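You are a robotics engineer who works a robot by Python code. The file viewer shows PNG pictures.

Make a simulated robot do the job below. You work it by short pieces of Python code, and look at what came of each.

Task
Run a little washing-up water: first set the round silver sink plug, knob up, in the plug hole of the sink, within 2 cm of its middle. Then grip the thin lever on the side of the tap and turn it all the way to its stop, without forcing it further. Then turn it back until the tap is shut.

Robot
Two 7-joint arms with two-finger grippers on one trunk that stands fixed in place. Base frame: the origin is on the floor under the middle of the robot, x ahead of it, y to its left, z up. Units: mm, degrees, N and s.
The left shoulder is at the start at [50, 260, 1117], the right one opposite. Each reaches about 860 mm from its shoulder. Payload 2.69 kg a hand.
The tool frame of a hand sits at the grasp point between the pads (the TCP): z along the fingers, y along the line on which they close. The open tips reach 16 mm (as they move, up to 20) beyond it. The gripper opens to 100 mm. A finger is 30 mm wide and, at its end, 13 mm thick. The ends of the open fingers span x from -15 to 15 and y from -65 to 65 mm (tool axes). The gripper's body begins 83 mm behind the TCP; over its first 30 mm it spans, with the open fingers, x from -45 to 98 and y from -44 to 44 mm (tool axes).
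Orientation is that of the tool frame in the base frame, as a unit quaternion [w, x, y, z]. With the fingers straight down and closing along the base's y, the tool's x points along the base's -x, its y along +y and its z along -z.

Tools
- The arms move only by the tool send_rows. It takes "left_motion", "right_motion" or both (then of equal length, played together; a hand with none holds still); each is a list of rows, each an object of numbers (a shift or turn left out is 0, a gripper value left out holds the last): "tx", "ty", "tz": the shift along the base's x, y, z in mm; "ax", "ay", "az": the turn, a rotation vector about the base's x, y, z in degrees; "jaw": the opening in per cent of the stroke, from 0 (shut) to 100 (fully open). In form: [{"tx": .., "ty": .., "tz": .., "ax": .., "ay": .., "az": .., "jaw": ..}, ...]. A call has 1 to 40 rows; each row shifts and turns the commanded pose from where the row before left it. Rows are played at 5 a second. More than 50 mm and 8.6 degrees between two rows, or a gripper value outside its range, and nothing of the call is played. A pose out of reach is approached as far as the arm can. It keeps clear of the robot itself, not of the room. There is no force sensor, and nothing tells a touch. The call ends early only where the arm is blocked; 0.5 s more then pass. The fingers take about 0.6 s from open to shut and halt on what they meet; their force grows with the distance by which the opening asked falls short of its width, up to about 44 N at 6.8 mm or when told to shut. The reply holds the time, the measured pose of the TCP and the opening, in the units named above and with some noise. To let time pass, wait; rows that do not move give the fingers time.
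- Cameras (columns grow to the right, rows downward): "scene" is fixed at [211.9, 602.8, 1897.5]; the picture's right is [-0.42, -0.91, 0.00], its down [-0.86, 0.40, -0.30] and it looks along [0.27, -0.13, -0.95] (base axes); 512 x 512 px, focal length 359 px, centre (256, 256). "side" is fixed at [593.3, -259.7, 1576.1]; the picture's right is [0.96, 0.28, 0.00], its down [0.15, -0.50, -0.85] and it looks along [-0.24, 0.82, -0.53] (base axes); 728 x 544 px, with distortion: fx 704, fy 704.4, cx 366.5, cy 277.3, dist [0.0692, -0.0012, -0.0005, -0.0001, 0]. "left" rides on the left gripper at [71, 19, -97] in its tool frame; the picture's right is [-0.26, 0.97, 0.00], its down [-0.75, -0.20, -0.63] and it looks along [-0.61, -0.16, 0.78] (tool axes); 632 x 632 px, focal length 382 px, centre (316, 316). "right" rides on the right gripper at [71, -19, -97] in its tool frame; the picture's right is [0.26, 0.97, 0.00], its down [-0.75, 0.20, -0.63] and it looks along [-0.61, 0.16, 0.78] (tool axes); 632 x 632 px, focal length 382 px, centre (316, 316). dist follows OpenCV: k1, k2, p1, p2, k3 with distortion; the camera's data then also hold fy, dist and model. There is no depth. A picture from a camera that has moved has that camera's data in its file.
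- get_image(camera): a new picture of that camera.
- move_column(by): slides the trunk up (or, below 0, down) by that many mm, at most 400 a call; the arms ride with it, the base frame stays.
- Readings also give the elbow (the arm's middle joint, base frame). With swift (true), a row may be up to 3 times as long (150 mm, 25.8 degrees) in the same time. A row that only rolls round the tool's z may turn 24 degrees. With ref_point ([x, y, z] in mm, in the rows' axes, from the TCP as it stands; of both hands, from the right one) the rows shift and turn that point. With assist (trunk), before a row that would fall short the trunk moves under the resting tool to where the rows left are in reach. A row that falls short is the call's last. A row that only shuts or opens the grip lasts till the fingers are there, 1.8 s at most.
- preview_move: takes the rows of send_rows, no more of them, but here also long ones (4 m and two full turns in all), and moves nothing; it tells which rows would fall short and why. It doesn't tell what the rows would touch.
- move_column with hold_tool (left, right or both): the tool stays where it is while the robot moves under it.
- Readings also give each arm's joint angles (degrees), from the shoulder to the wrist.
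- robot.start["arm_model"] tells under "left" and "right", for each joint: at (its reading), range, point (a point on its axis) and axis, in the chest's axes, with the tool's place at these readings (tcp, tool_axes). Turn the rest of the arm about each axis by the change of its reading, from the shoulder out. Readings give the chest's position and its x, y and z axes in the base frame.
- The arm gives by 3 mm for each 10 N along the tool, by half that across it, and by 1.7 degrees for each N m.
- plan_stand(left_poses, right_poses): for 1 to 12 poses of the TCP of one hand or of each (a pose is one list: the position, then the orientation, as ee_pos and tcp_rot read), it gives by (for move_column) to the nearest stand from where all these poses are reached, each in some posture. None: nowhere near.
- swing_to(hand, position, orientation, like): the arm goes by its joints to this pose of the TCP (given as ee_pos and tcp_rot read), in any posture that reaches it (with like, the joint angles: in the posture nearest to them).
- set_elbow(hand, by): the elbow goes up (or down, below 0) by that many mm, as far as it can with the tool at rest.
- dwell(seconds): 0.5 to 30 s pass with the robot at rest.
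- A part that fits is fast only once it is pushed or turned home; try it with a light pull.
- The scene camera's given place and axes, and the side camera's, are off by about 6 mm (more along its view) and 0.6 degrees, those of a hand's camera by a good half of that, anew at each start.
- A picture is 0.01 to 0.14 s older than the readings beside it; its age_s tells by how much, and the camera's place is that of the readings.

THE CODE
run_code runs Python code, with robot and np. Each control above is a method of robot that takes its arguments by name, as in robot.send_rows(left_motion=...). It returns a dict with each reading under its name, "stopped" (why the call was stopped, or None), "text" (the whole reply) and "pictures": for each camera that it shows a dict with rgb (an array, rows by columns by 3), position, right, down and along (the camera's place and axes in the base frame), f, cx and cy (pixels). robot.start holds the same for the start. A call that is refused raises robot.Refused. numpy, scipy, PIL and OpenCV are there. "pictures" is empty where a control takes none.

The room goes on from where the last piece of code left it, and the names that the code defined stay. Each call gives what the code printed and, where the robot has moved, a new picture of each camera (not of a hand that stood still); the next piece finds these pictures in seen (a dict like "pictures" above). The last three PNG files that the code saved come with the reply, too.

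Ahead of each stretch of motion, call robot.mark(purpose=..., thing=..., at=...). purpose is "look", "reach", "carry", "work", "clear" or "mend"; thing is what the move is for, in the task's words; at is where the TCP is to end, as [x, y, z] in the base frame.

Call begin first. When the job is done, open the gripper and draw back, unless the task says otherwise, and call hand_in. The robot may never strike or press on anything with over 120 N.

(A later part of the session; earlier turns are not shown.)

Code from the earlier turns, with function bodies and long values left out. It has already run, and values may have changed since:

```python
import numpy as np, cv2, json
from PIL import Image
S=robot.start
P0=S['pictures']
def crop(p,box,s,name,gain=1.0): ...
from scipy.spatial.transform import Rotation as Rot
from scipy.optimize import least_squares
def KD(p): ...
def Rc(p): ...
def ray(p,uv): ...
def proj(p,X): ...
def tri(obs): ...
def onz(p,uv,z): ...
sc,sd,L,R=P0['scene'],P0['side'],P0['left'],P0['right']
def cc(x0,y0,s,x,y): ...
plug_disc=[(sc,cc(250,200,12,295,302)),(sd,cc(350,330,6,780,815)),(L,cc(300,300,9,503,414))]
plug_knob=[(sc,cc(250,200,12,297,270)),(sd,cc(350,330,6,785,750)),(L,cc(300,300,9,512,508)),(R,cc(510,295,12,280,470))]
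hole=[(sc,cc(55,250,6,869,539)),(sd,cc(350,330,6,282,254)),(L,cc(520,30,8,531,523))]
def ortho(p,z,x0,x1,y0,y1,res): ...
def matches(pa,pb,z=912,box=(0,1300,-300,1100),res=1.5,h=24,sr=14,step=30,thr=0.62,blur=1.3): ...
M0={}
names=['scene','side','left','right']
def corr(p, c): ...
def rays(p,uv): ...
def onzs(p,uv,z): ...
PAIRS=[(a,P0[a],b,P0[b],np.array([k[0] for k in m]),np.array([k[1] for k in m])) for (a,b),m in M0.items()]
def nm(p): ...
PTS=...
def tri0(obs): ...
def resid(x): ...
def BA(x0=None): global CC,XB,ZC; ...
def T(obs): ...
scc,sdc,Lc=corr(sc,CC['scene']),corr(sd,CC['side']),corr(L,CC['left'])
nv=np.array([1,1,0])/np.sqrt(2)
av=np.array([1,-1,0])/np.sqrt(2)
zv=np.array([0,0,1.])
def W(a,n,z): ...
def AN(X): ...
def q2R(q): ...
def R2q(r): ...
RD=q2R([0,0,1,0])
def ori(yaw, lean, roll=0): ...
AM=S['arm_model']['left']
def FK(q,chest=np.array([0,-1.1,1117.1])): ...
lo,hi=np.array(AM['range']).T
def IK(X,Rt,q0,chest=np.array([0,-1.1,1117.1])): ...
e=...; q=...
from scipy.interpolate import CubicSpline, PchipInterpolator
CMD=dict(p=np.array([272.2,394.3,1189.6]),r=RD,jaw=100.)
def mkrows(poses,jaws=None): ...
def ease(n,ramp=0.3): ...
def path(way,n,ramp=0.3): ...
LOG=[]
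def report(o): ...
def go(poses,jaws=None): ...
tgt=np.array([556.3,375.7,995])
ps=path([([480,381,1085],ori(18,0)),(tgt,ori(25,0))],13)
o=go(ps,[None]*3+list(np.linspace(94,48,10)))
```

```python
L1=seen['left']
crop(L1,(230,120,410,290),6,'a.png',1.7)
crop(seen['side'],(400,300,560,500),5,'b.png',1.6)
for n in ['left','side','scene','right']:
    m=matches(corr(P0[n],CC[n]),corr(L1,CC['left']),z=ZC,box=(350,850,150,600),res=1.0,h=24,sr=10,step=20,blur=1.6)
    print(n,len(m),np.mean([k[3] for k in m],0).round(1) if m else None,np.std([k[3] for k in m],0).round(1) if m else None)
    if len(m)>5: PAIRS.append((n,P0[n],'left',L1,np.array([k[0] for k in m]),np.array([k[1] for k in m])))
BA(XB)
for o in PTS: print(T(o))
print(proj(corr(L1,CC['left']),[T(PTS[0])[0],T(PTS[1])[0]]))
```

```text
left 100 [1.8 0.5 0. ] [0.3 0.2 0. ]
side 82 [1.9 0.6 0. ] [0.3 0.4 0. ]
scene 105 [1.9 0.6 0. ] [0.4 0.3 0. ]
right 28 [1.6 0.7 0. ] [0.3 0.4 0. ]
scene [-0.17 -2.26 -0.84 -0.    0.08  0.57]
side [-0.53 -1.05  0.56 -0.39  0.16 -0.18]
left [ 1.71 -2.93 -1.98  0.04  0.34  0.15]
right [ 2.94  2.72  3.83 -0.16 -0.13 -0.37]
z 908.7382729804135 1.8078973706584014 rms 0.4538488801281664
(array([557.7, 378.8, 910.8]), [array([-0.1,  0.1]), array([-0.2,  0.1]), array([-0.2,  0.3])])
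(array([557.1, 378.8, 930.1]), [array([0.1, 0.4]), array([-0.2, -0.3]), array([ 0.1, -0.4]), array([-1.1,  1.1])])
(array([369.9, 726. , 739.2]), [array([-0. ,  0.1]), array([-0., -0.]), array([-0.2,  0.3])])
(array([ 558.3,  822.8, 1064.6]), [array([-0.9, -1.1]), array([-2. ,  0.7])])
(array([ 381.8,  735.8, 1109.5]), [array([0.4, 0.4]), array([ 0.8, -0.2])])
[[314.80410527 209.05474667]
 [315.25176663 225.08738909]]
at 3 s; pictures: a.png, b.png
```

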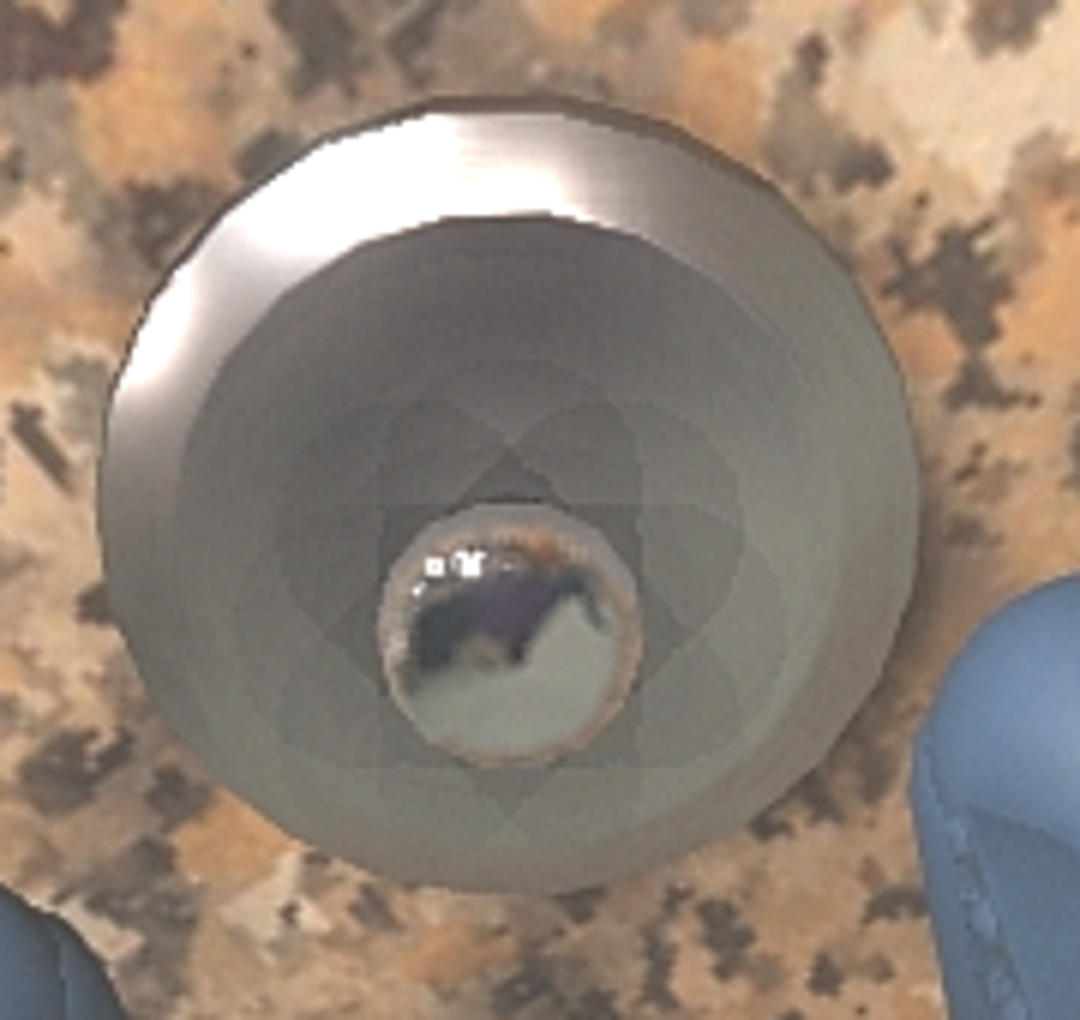

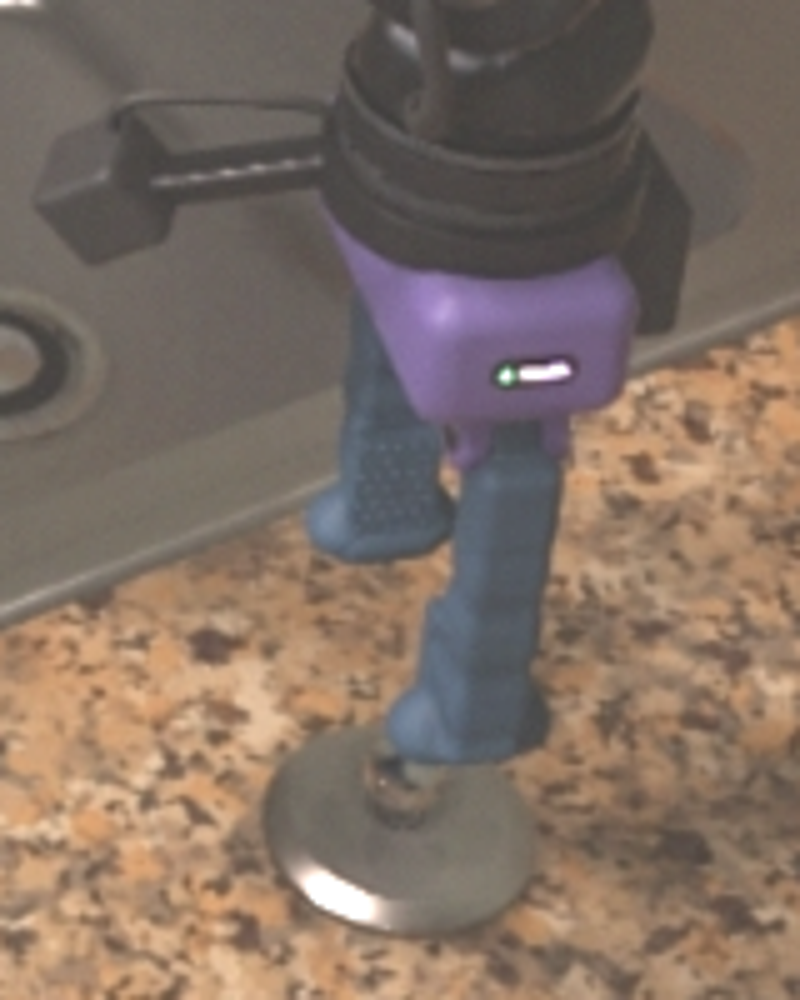

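```python
o1=LOG[-1]
def tool_of(o): return np.array(o['left_ee_pos']),q2R(o['left_tcp_rot'])
for lab,c in (('raw',np.zeros(6)),('fit',CC['left'])):
    Lq=corr(L1,c)
    K=onz(Lq,cc(230,120,6,511,634),930.1)
    print(lab,'knob',K.round(1))
    for nme,pts in (('inner',[(500,214),(178,480),(845,520),(300,285),(740,295),(230,680),(790,700)]),('outer',[(500,112),(104,500),(918,520),(240,205),(780,200),(500,890),(200,770),(830,730)])):
        def f(x): 
            Q=onzs(Lq,[cc(230,120,6,*u) for u in pts],x[0]);return np.linalg.norm(Q[:,:2]-K[:2],axis=1)-x[1]
        s=least_squares(f,[915,30]);print(nme,s.x.round(1),s.fun.round(1))
    p,r=tool_of(o1)
    for nme,ul,ur in (('caps',(128,566),(517,521)),('tips',(213,287),(415,244))):
        oo,d1=ray(Lq,ul);_,d2=ray(Lq,ur);ot=r.inv().apply(oo-p);d1=r.inv().apply(d1);d2=r.inv().apply(d2)
        d1/=-d1[0];d2/=-d2[0];t=-2*ot[1]/(d1[1]+d2[1]);print(nme,(ot+t*d1).round(1),(ot+t*d2).round(1))
crop(L1,(160,190,500,430),3,'a.png',2.2)
```

```text
raw knob [561.6 376.7 930.1]
inner [915.4  26.9] [-0.3  0.4  0.2 -0.2  0.2 -0.6  0.2]
outer [913.4  33.4] [-0.2 -0.1 -0.1  0.1  0.3 -0.1  1.1 -0.9]
caps [  5.4 -32.9 -74. ] [  5.4  32.9 -73.5]
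tips [  8.6 -34.    8.7] [ 8.6 34.   6.7]
fit knob [557.4 378.8 930.1]
inner [915.5  26.9] [-0.2  0.3  0.3 -0.2  0.2 -0.7  0.3]
outer [913.3  33.4] [-0.2 -0.3  0.   0.   0.3 -0.1  0.9 -0.7]
caps [ -1.6 -37.9 -69.7] [ -1.6  37.9 -69.5]
tips [ -0.1 -40.1  28.8] [-0.1 40.1 26.2]
at 3 s; pictures: a.png
```

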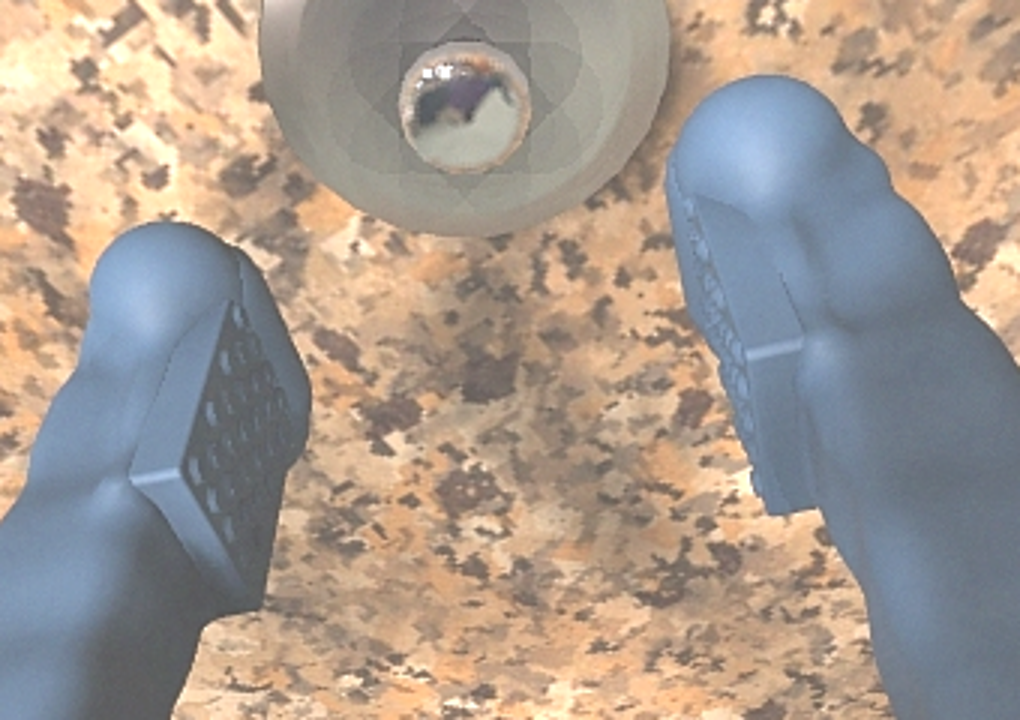

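```python
tgt=np.array([558.3,377.2,938.0])
robot.mark(purpose='reach',thing='sink plug',at=tgt.tolist())
ps=path([(tgt,ori(25,0))],6)
o=go(ps+[ps[-1]],[None,46,43,40,None,None,0])
crop(seen['left'],(160,190,500,460),3,'a.png',2.0)
crop(seen['side'],(420,370,540,500),6,'b.png',1.6)
```

```text
t 5.3 stopped None pos [558.  377.7 939.2] AN [127.5 661.6 939.2] err(a,n,z) [-0.6  0.1  1.2] rot err [-0.04  0.16 -0.04] gap 16.0
  q [-54.5, 139.4, 34.9, 80.4, -56.8, 68.2, -134.8] elbow [-136.4  521.6 1253.3] chest [0.1, 0.3, 1115.5]
at 5 s; pictures: scene, left, side, a.png, b.png
```

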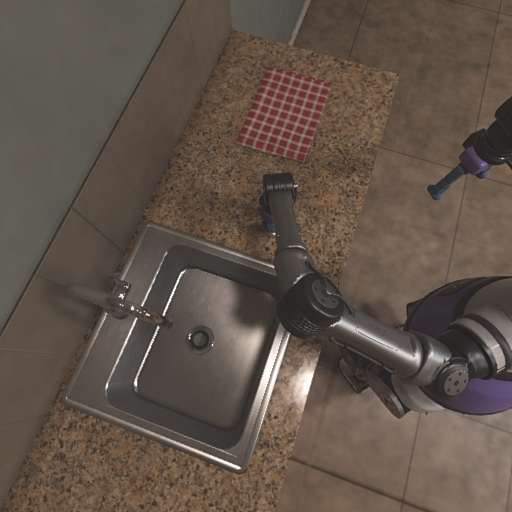

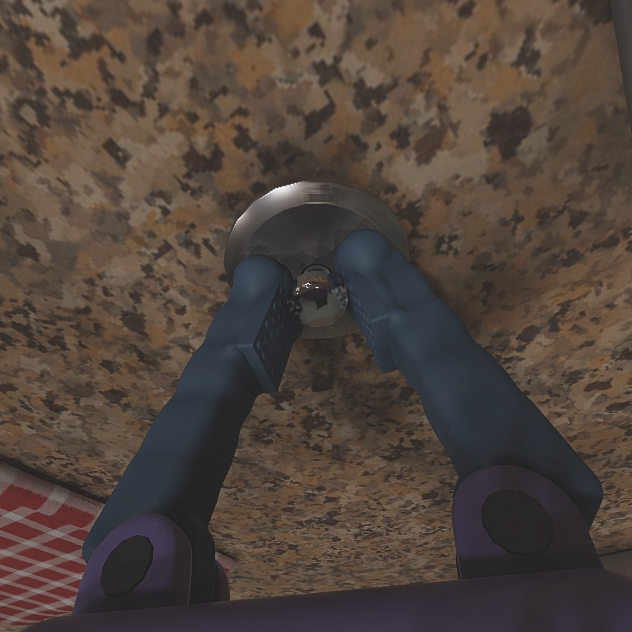

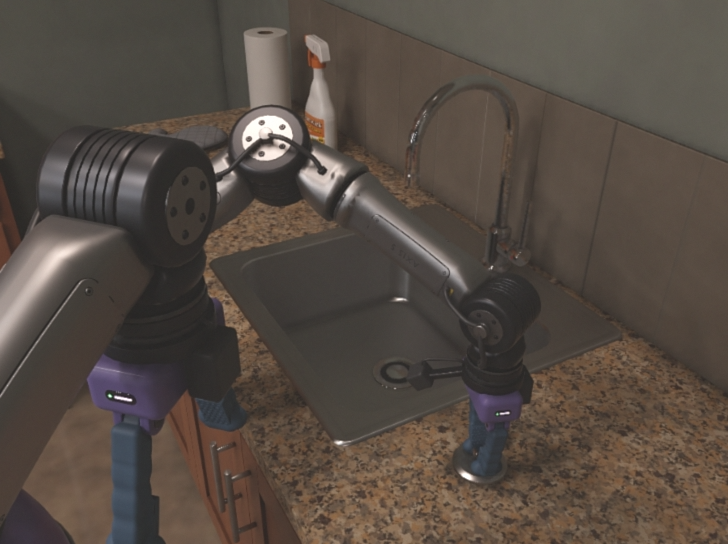

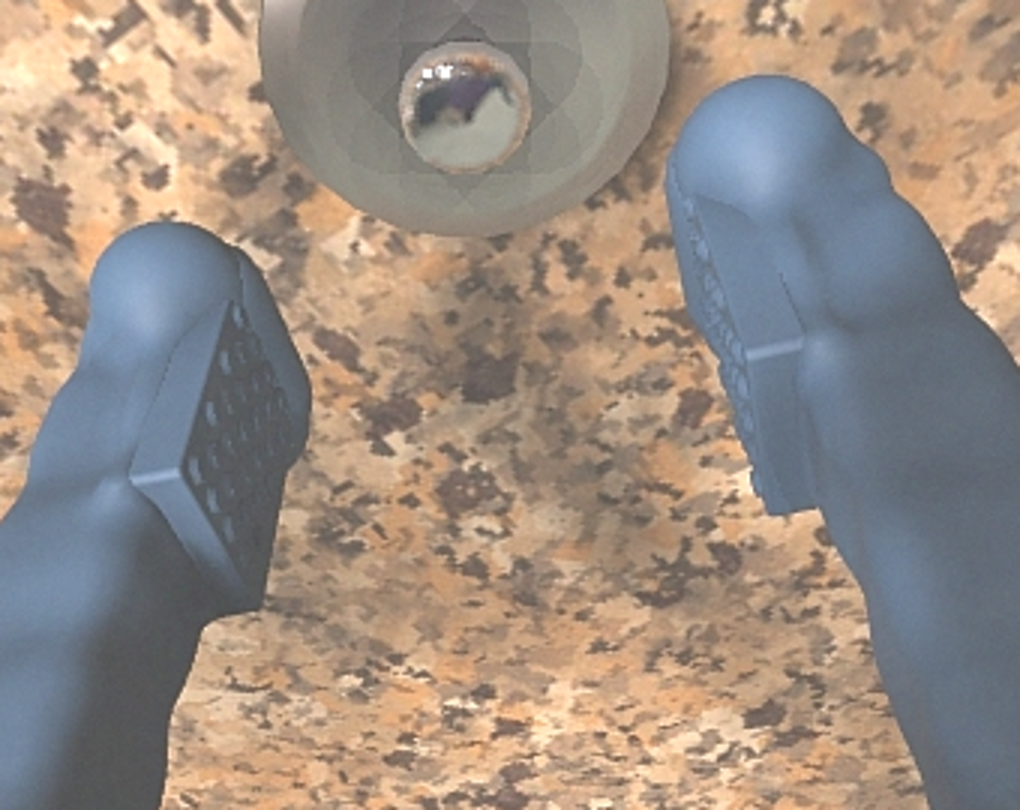

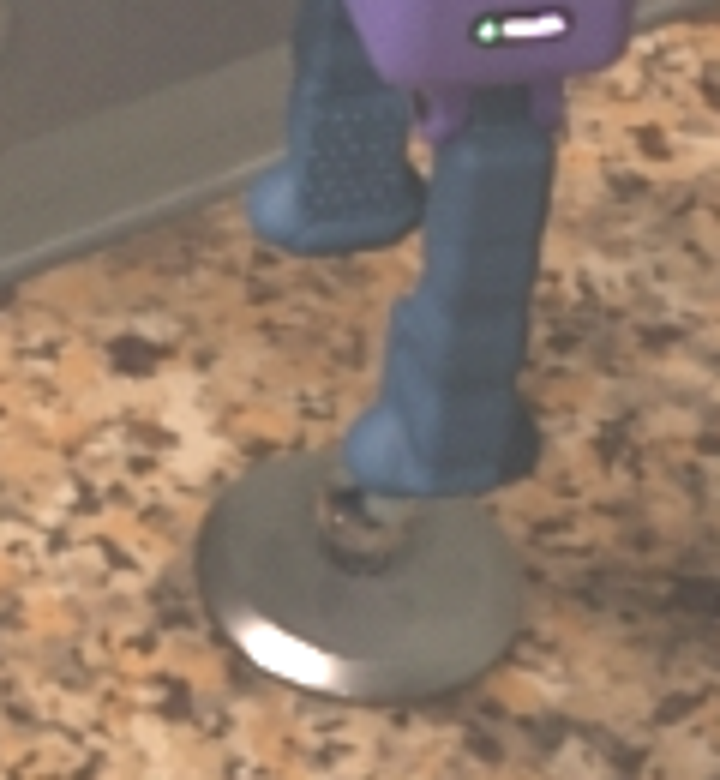

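```python
L2=seen['left'];o2=LOG[-1]
scc,sdc=corr(sc,CC['scene']),corr(sd,CC['side'])
print('basin top',[AN(onz(scc,cc(0,180,3,*u),912)) for u in [(690,240),(810,550),(510,735),(410,410)]])
print('basin floor',[AN(onz(scc,cc(0,180,3,*u),741)) for u in [(700,305),(775,540),(540,700),(470,450)]])
H=np.array([370.5,724.3,739.5]);print(AN(H))
way=[(W(115,662,978),ori(28,0)),(W(-60,668,992),ori(45,0)),(W(-185,688,935),ori(58,0)),(W(-238,712,848),ori(66,0)),(np.r_[H[:2],806],ori(70,0))]
ps=path(way,22,0.25)
rows=mkrows(ps)
print(robot.preview_move(left_motion=rows)['text'], max(np.linalg.norm([r['tx'],r['ty'],r['tz']]) for r in rows))
spout=np.array([W(-250,787,z) for z in np.arange(1109,1180,10)]+[W(-250,800,1205),W(-250,818,1233)])
q=np.array(o2['left_joint angles'])
for p,r in ps:
    q,e=IK(p,r,q);wr=p+205*zv
    print(AN(p),'cam',AN(p+r.apply([98,19,-83])),'wrist-spout',np.linalg.norm(spout-wr,axis=1).min().round(),q.round())
```

```text
basin top [array([-18.4, 748.2, 912. ]), array([-249.5,  548.4,  912. ]), array([-473.5,  737.4,  912. ]), array([-255.,  932.,  912.])]
basin floor [array([-40.4, 741.1, 741. ]), array([-247.8,  580.7,  741. ]), array([-469. ,  749.9,  741. ]), array([-268.9,  915.6,  741. ])]
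[-250.2  774.1  739.5]
every row is in reach 38.4383645733596
[127.5 661.5 941.4] cam [  76.4  575.8 1024.4] wrist-spout 398.0 [ -54.  139.   35.   80.  -57.   68. -135.]
[125.5 661.6 952.1] cam [  75.3  575.3 1035.1] wrist-spout 396.0 [ -53.  139.   35.   80.  -56.   70. -134.]
[121.  661.8 968.6] cam [  72.4  574.6 1051.6] wrist-spout 392.0 [ -51.  139.   35.   81.  -56.   71. -134.]
[112.6 662.1 978.9] cam [  66.4  573.6 1061.9] wrist-spout 384.0 [ -49.  138.   34.   81.  -56.   73. -133.]
[ 95.3 662.4 983. ] cam [  52.7  572.1 1066. ] wrist-spout 367.0 [ -47.  135.   33.   84.  -57.   73. -131.]
[ 64.9 662.8 986.8] cam [  27.2  570.3 1069.8] wrist-spout 339.0 [ -42.  131.   30.   87.  -59.   74. -128.]
[ 28.5 663.4 989.5] cam [  -3.9  569.  1072.5] wrist-spout 305.0 [ -37.  126.   26.   91.  -61.   75. -126.]
[ -9.9 664.7 991.2] cam [ -36.7  568.5 1074.2] wrist-spout 270.0 [ -31.  120.   22.   94.  -64.   77. -125.]
[-46.1 666.7 991.9] cam [ -67.4  569.2 1074.9] wrist-spout 237.0 [ -24.  115.   18.   96.  -68.   81. -124.]
[-77.7 669.8 990.4] cam [ -93.7  571.3 1073.4] wrist-spout 209.0 [ -17.  110.   13.   96.  -72.   84. -123.]
[-109.8  673.4  981.2] cam [-120.4  574.1 1064.2] wrist-spout 181.0 [  -7.  104.    6.   97.  -77.   88. -122.]
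[-141.   677.7  966.2] cam [-146.2  578.  1049.2] wrist-spout 154.0 [   6.  105.  -11.   97.  -76.   84. -124.]
[-168.8  683.2  948.1] cam [-168.7  583.3 1031.1] wrist-spout 132.0 [  12.  108.  -23.   96.  -74.   79. -125.]
[-190.8  690.   929.1] cam [-185.9  590.3 1012.1] wrist-spout 114.0 [  13.  108.  -29.   94.  -73.   75. -126.]
[-208.9  695.7  902.5] cam [-199.3  596.3  985.5] wrist-spout 100.0 [  13.  107.  -33.   92.  -73.   71. -127.]
[-224.7  702.1  872.2] cam [-210.8  603.2  955.2] wrist-spout 94.0 [  12.  106.  -37.   89.  -73.   67. -127.]
[-238.9  713.   846.6] cam [-221.3  614.7  929.6] wrist-spout 94.0 [  11.  102.  -37.   85.  -74.   66. -128.]
[-246.5  729.5  830.2] cam [-226.3  631.7  913.2] wrist-spout 94.0 [  11.   97.  -35.   79.  -78.   68. -129.]
[-249.1  747.2  818.7] cam [-227.   649.9  901.7] wrist-spout 94.0 [  13.   91.  -32.   73.  -84.   73. -130.]
[-249.9  761.8  811.4] cam [-226.6  664.7  894.4] wrist-spout 96.0 [  18.   86.  -30.   68.  -89.   77. -131.]
[-250.1  771.   807.3] cam [-226.1  674.1  890.3] wrist-spout 98.0 [  21.   82.  -30.   64.  -93.   79. -132.]
[-250.2  774.1  806. ] cam [-226.   677.3  889. ] wrist-spout 99.0 [  22.   81.  -30.   63.  -94.   80. -133.]
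at 5 s; pictures: scene, side
```

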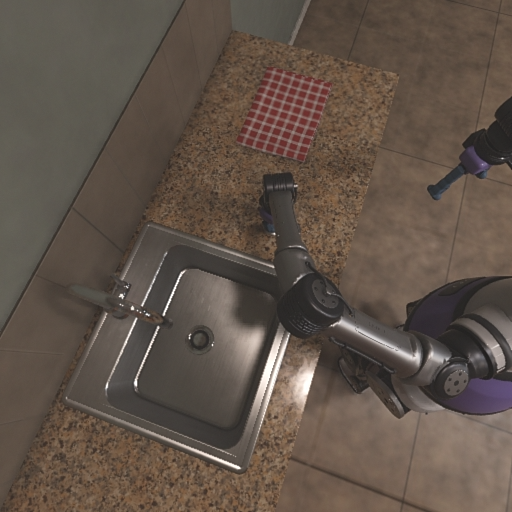

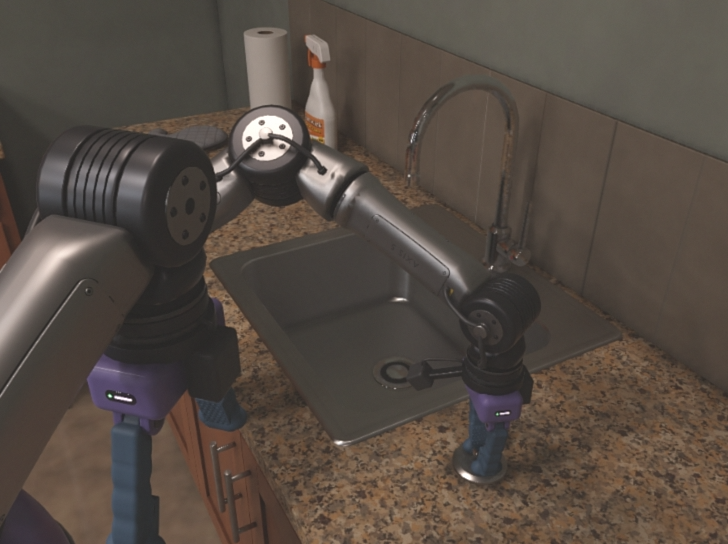

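```python
way=[(W(115,662,978),ori(28,0)),(W(-60,666,990),ori(45,0)),(W(-185,682,930),ori(58,0)),(W(-238,704,836),ori(66,0)),(np.r_[H[:2],800],ori(70,0))]
ps=path(way,24,0.25)
robot.mark(purpose='carry',thing='sink plug',at=np.r_[H[:2],770].tolist())
o=go(ps)
```

```text
t 10.5 stopped None pos [371.  724.1 799.8] AN [-249.7  774.4  799.8] err(a,n,z) [ 0.5  0.2 -0.2] rot err [ 0.02  0.11 -0.11] gap 15.7
  q [11.1, 74.0, -6.9, 62.9, -106.1, 86.8, -134.4] elbow [-344.4  468.3 1027.3] chest [0.2, 0.4, 1115.6]
at 10 s; pictures: scene, left, side
```

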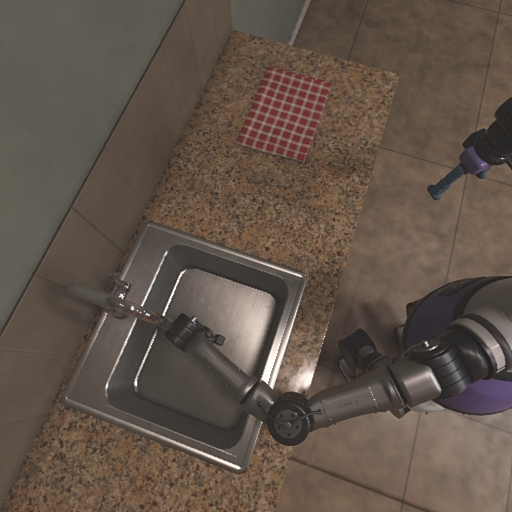

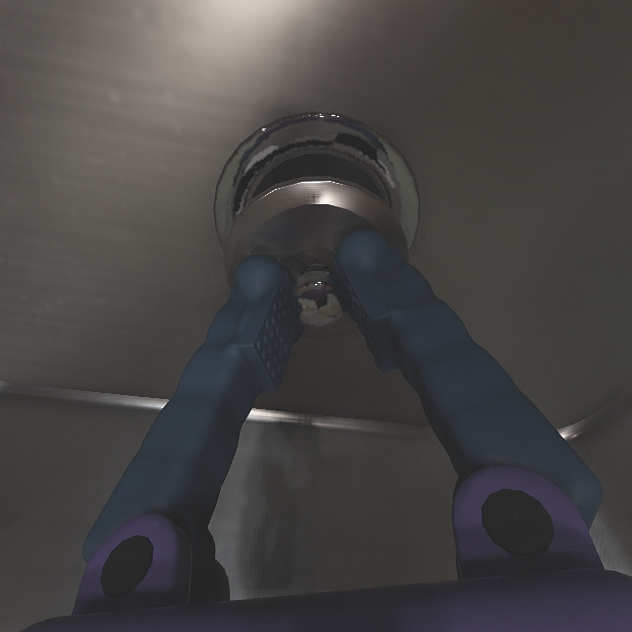

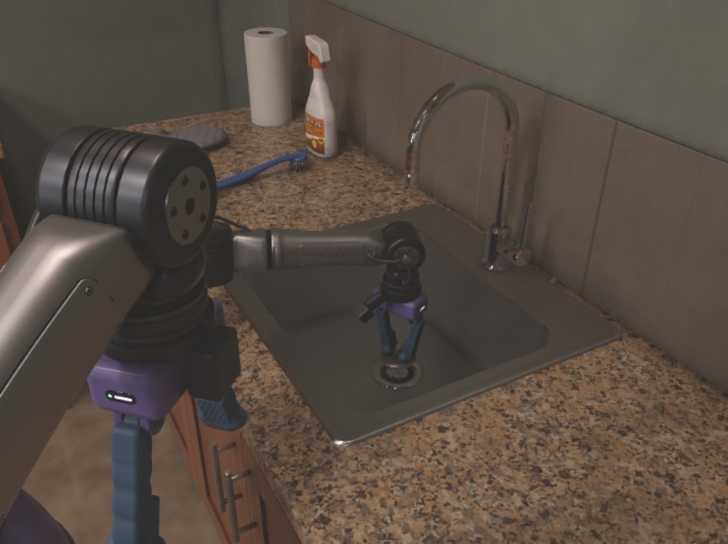

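```python
L3=seen['left'];o3=LOG[-1]
crop(L3,(200,100,440,350),4,'a.png',2.2)
crop(seen['side'],(350,280,450,400),8,'b.png',2.0)
```

```text
at 10 s; pictures: a.png, b.png
```

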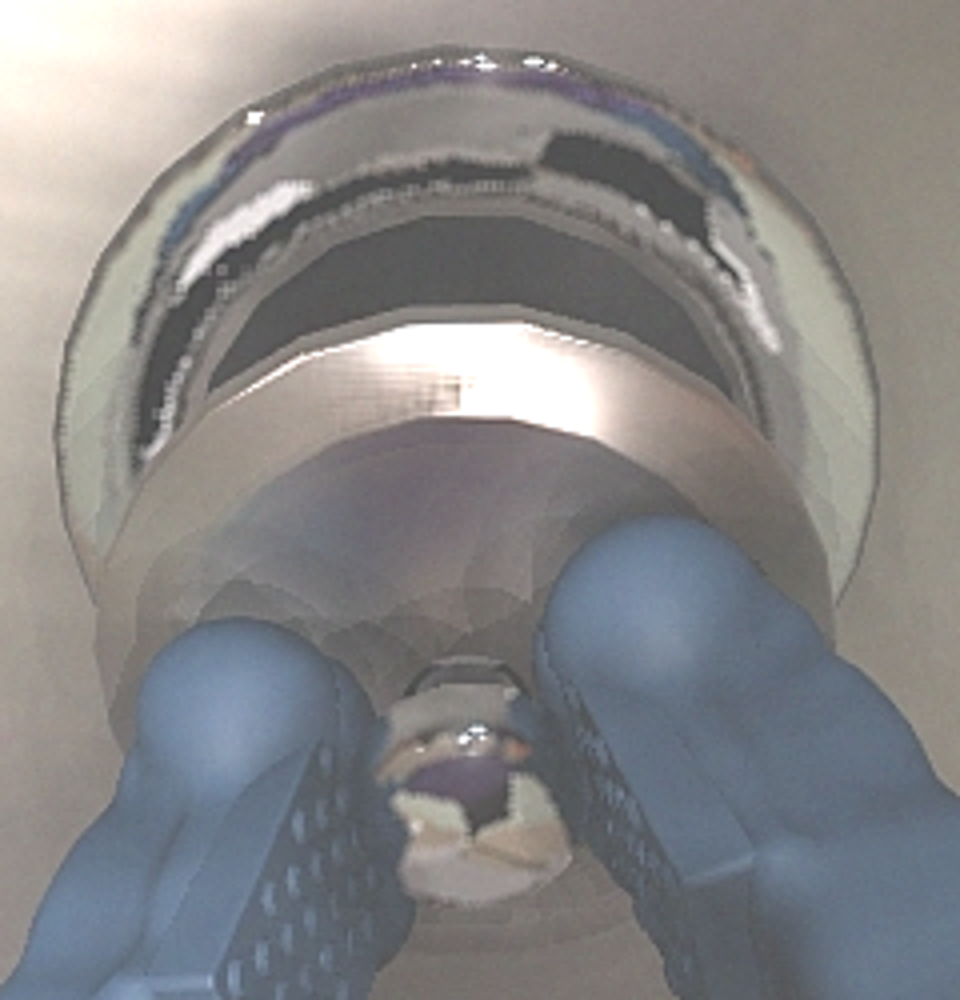

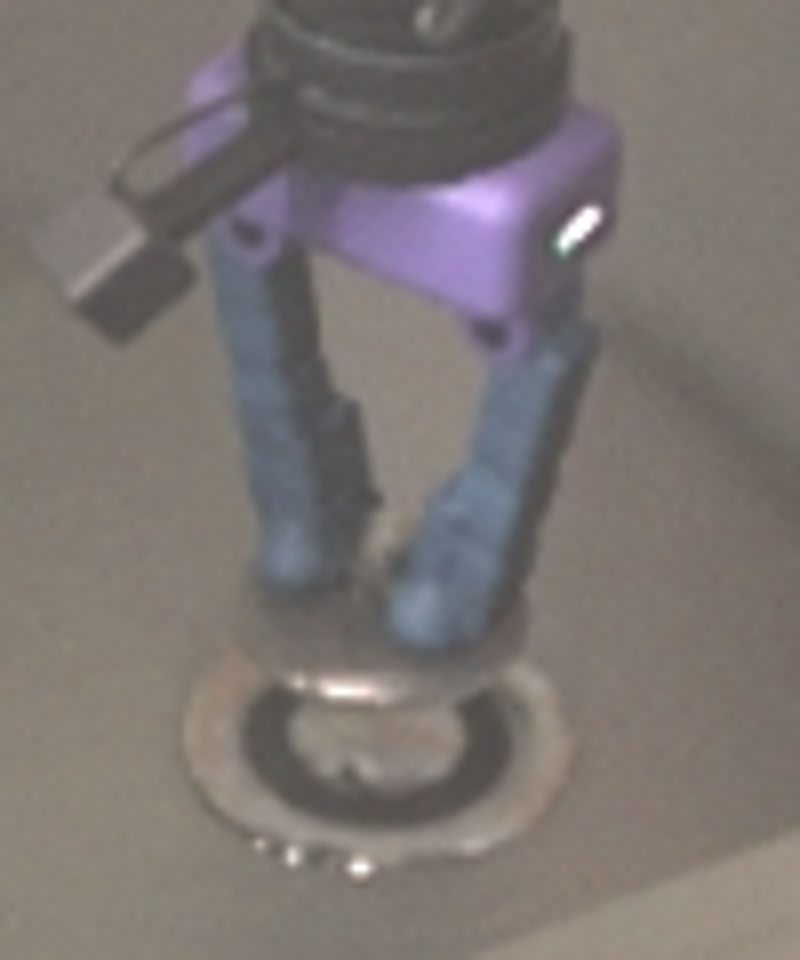

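```python
def fitcirc(p,uvs,rad=None,z=None,x0=None):
    def f(x):
        Q=onzs(p,uvs,x[2] if z is None else z);return np.linalg.norm(Q[:,:2]-x[:2],axis=1)-(rad if rad else x[2])
    s=least_squares(f,x0);return s.x.round(1),s.fun.round(1)
ring=[cc(200,100,4,*u) for u in [(465,44),(340,68),(247,110),(160,180),(100,258),(54,430),(66,520),(600,62),(720,132),(812,225),(866,325),(880,420),(865,535)]]
dark=[cc(200,100,4,*u) for u in [(210,385),(260,296),(350,238),(430,216),(510,216),(600,246),(680,305),(730,385)]]
rim=[cc(200,100,4,*u) for u in [(460,321),(300,356),(205,420),(135,500),(97,620),(620,343),(740,415),(800,500),(832,600),(500,953)]]
for lab,c in (('raw',np.zeros(6)),('fit',CC['left'])):
    Lq=corr(L3,c)
    print(lab,'ring',fitcirc(Lq,ring,rad=44.1,x0=[370,724,740]));print('  dark',fitcirc(Lq,dark,z=740,x0=[370,724,30]));print('  plug',fitcirc(Lq,rim,rad=33.4,x0=[370,724,773]))
Lq=corr(L,CC['left'])
print('start ring',fitcirc(Lq,[cc(520,30,8,*u) for u in [(660,178),(850,360),(400,836),(216,630),(400,290),(700,680),(790,225),(275,790)]],z=739.5,x0=[370,724,44]))
print('start dark',fitcirc(Lq,[cc(520,30,8,*u) for u in [(610,300),(742,420),(445,745),(316,610),(430,390),(620,660)]],z=739.5,x0=[370,724,30]))
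```

```text
raw ring (array([370.4, 725. , 743.3]), array([ 0.2, -0.1, -0.2, -0.2,  0.1,  0.2, -0.1,  0.4, -0.3, -0.2,  0.2,
        0. , -0.1]))
  dark (array([371.3, 726.4,  30.5]), array([-0.2,  0.4, -0. , -0. , -0. , -0.2, -0. ,  0.1]))
  plug (array([371.3, 726.3, 778.1]), array([-0.1, -0.1, -0.3,  0. ,  0.2,  0.3,  0.4, -0.1, -0.3,  0. ]))
fit ring (array([366. , 723.7, 743. ]), array([ 0.2, -0.1, -0.1, -0.1,  0.1,  0.1, -0.1,  0.4, -0.3, -0.3,  0.2,
        0. , -0. ]))
  dark (array([366.9, 724.9,  30.4]), array([-0.3,  0.4,  0. , -0. , -0. , -0.2, -0. ,  0.1]))
  plug (array([367.2, 724.8, 777.7]), array([-0.1, -0.1, -0.3,  0. ,  0.2,  0.3,  0.3, -0.1, -0.2,  0. ]))
start ring (array([369.5, 724.8,  45.3]), array([-0.2,  0.7,  0.3,  0.1, -0.2, -0.8,  0. ,  0.1]))
start dark (array([370.4, 725.3,  30.5]), array([ 0.2,  0.3,  0.4,  0.2, -0.5, -0.6]))
at 10 s; pictures: none, as the robot has not moved
```

```python
tgt=np.array([370.0,723.8,769.0])
robot.mark(purpose='carry',thing='sink plug',at=tgt.tolist())
ps=path([(tgt,ori(70,0))],6,0.45)
o=go(ps)
```

```text
t 12.0 stopped None pos [369.8 724.2 768.3] AN [-250.6  773.6  768.3] err(a,n,z) [-0.4  0.1 -0.7] rot err [ 0.02  0.11 -0.11] gap 15.7
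  q [11.7, 71.3, -8.9, 60.2, -107.6, 83.9, -135.6] elbow [-341.5  465.3 1012.4] chest [0.1, 0.3, 1115.6]
at 12 s; pictures: scene, left, side
```

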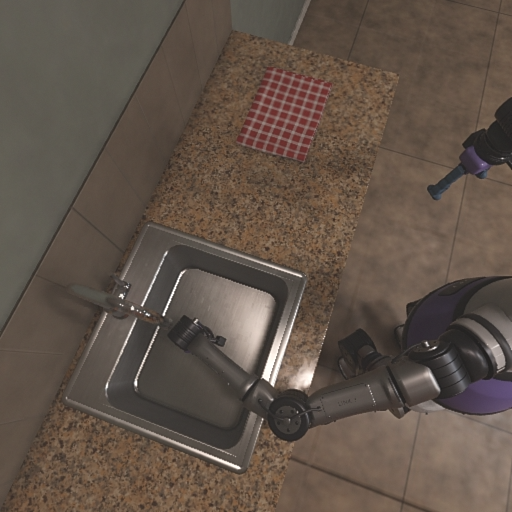

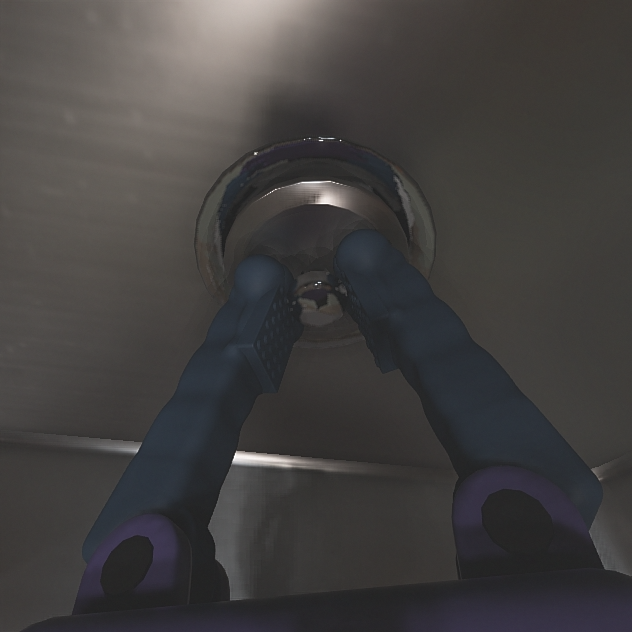

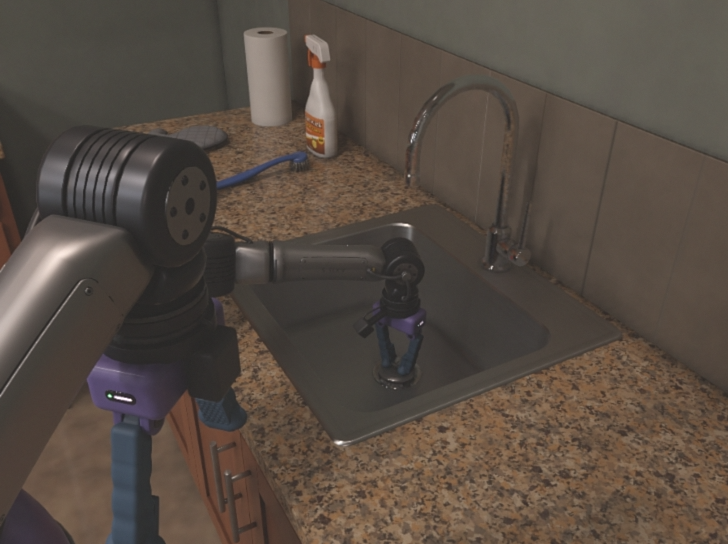

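```python
L4=seen['left'];o4=LOG[-1]
crop(L4,(185,125,445,365),4,'a.png',2.4)
# average still pictures of the tap
def avg(cam,n=12):
    ims=[robot.get_image(camera=cam)['pictures'][cam] for _ in range(n)]
    p=dict(ims[-1]);p['rgb']=np.mean([i['rgb'].astype(np.float32) for i in ims],0);return p
SD0=avg('side');SC0=avg('scene')
def crop2(p,box,s,name=None,lo=0,hi=160,g=0.9):
    x0,y0,x1,y1=box
    im=cv2.resize(p['rgb'][y0:y1,x0:x1].astype(np.float32),None,fx=s,fy=s,interpolation=cv2.INTER_LANCZOS4)
    im=(np.clip((im-lo)/(hi-lo),0,1)**g*255).astype(np.uint8)
    if name: Image.fromarray(im).save(name)
    return im
crop2(SD0,(470,190,550,285),11,'b.png',20,150)
crop2(SC0,(95,265,145,325),16,'c.png',20,200)
```

```text
at 12 s; pictures: a.png, b.png, c.png
```

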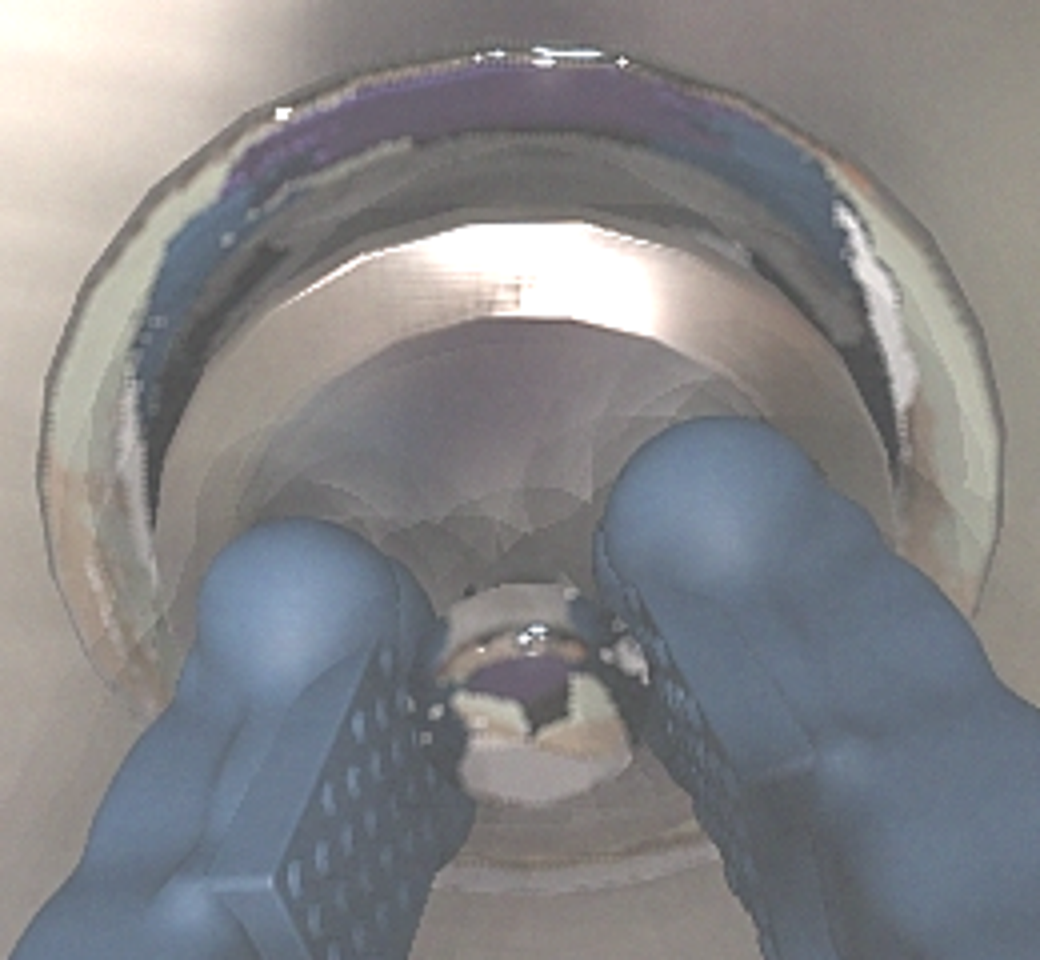

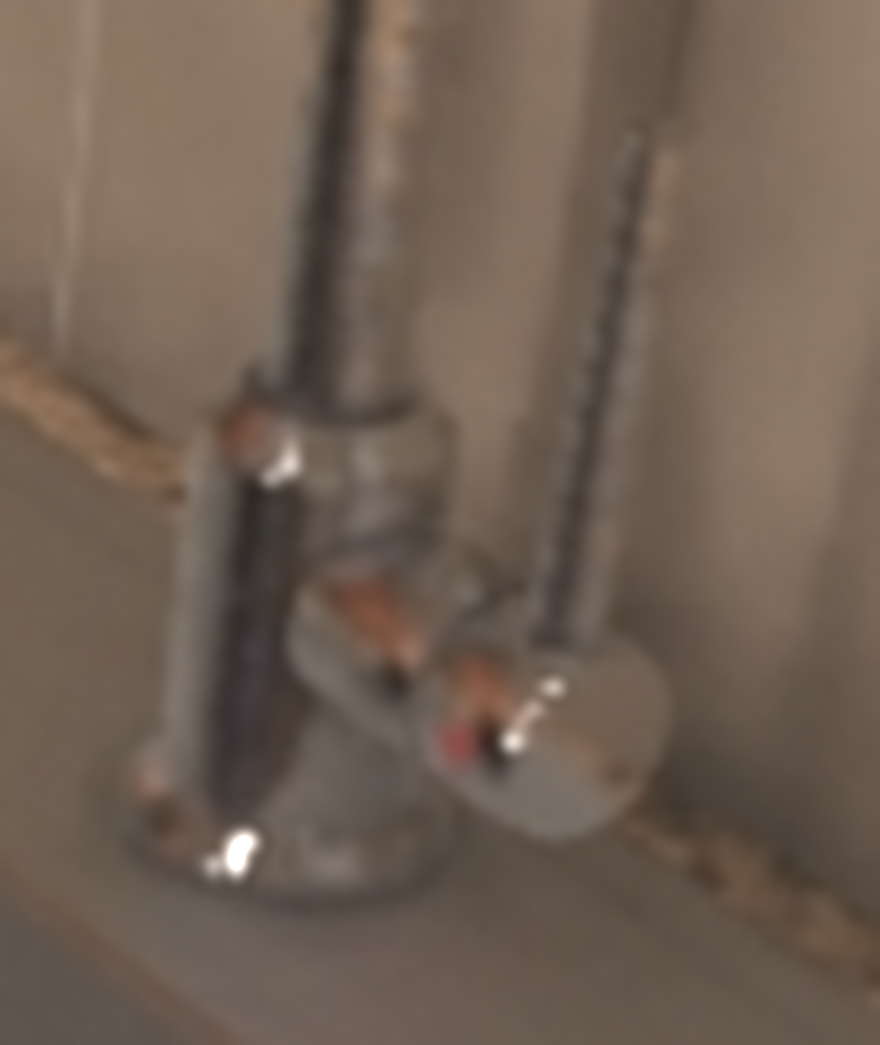

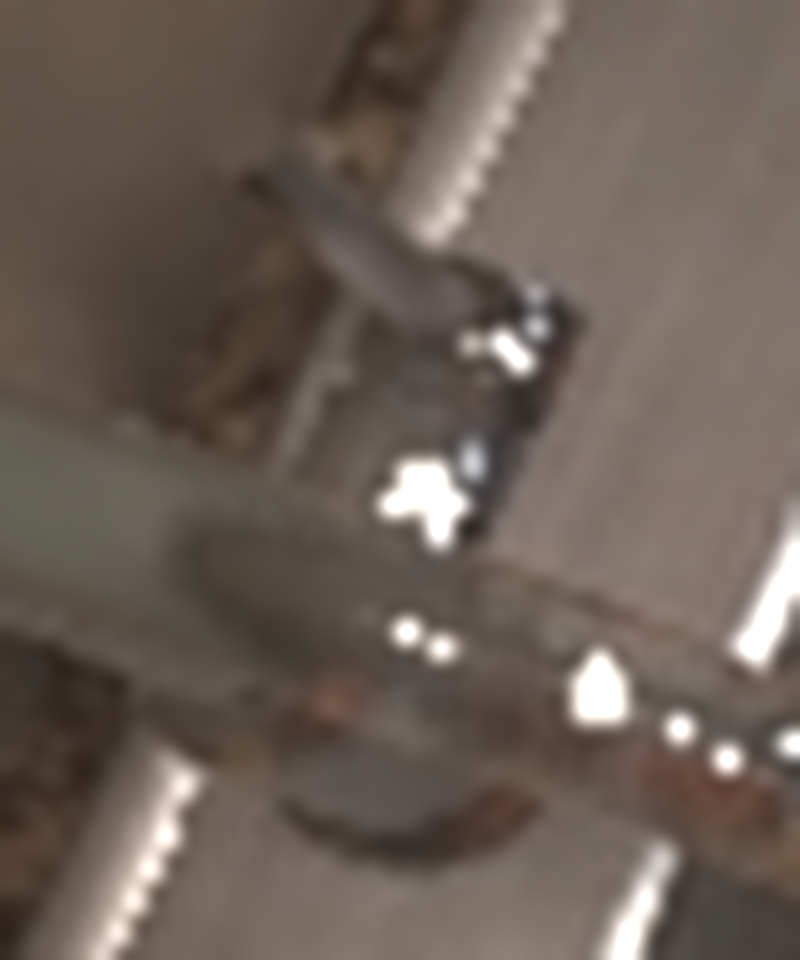

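```python
ring4=[cc(185,125,4,*u) for u in [(530,44),(385,64),(272,104),(152,190),(80,280),(44,380),(37,485),(52,590),(670,62),(815,132),(925,228),(985,335),(1005,440),(997,545),(540,893)]]
rim4=[cc(185,125,4,*u) for u in [(530,222),(365,254),(265,318),(195,400),(157,520),(680,245),(800,318),(862,400),(893,500),(530,855)]]
for lab,c in (('raw',np.zeros(6)),('fit',CC['left'])):
    A,B=corr(L3,c),corr(L4,c)
    def f(x): return np.r_[np.linalg.norm(onzs(A,ring,x[2])[:,:2]-x[:2],axis=1)-x[3],np.linalg.norm(onzs(B,ring4,x[2])[:,:2]-x[:2],axis=1)-x[3]]
    s=least_squares(f,[370,724,740,44]);print(lab,'ring',s.x.round(1),np.abs(s.fun).max().round(1))
    print(' plug',fitcirc(B,rim4,rad=33.4,x0=[370,724,745]),fitcirc(B,rim4,rad=34,x0=[370,724,745])[0])
m=matches(corr(L1,CC['left']),corr(L2,CC['left']),z=ZC,box=(400,700,250,500),res=0.5,h=30,sr=14,step=25,blur=1.6)
print(len(m))
if m:
    zz=np.array([tri0([(corr(L1,CC['left']),k[0]),(corr(L2,CC['left']),k[1])])[2] for k in m]);print('counter z',np.median(zz),zz.std())
sdc,scc=corr(SD0,CC['side']),corr(SC0,CC['scene'])
for n,a,b in [('lever top',(285,170),(652,138)),('lever foot',(400,305),(570,640)),('hub end',(470,290),(568,742)),('body top',None,(325,395))]:
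    o,d=ray(sdc,cc(470,190,11,*b));t=(978-o@nv)/(d@nv);print(n,'on n=978',AN(o+t*d))
    if a: X,e=tri([(scc,cc(95,265,16,*a)),(sdc,cc(470,190,11,*b))]);print('   ',AN(X),e)
```

```text
raw ring [370.4 724.8 743.7  43.9] 0.5
 plug (array([371. , 726.6, 746.4]), array([-0.2, -0.1, -0.2,  0. ,  0.2,  0.2,  0.2,  0. , -0.2, -0. ])) [371.8 727.8 744.3]
fit ring [366.  723.3 743.5  43.8] 0.5
 plug (array([366.8, 725.2, 746.1]), array([-0.2, -0.1, -0.2,  0. ,  0.2,  0.2,  0.2,  0. , -0.1, -0.1])) [367.6 726.3 743.9]
97
counter z 903.2475237805331 3.2473600081403684
lever top on n=978 [-185.9  978.  1065.8]
    [-186.7  975.4 1065. ] [array([-0.7, -0.9]), array([-1.6,  0.6])]
lever foot on n=978 [-188.2  978.   978.7]
    [-194.   985.8  974.4] [array([0.5, 0.5]), array([ 1.1, -0.4])]
hub end on n=978 [-185.5  978.   961.7]
    [-186.6  981.7  960.9] [array([0.5, 0.6]), array([ 1.2, -0.4])]
body top on n=978 [-251.4  978.   992.3]
at 12 s; pictures: none, as the robot has not moved
```

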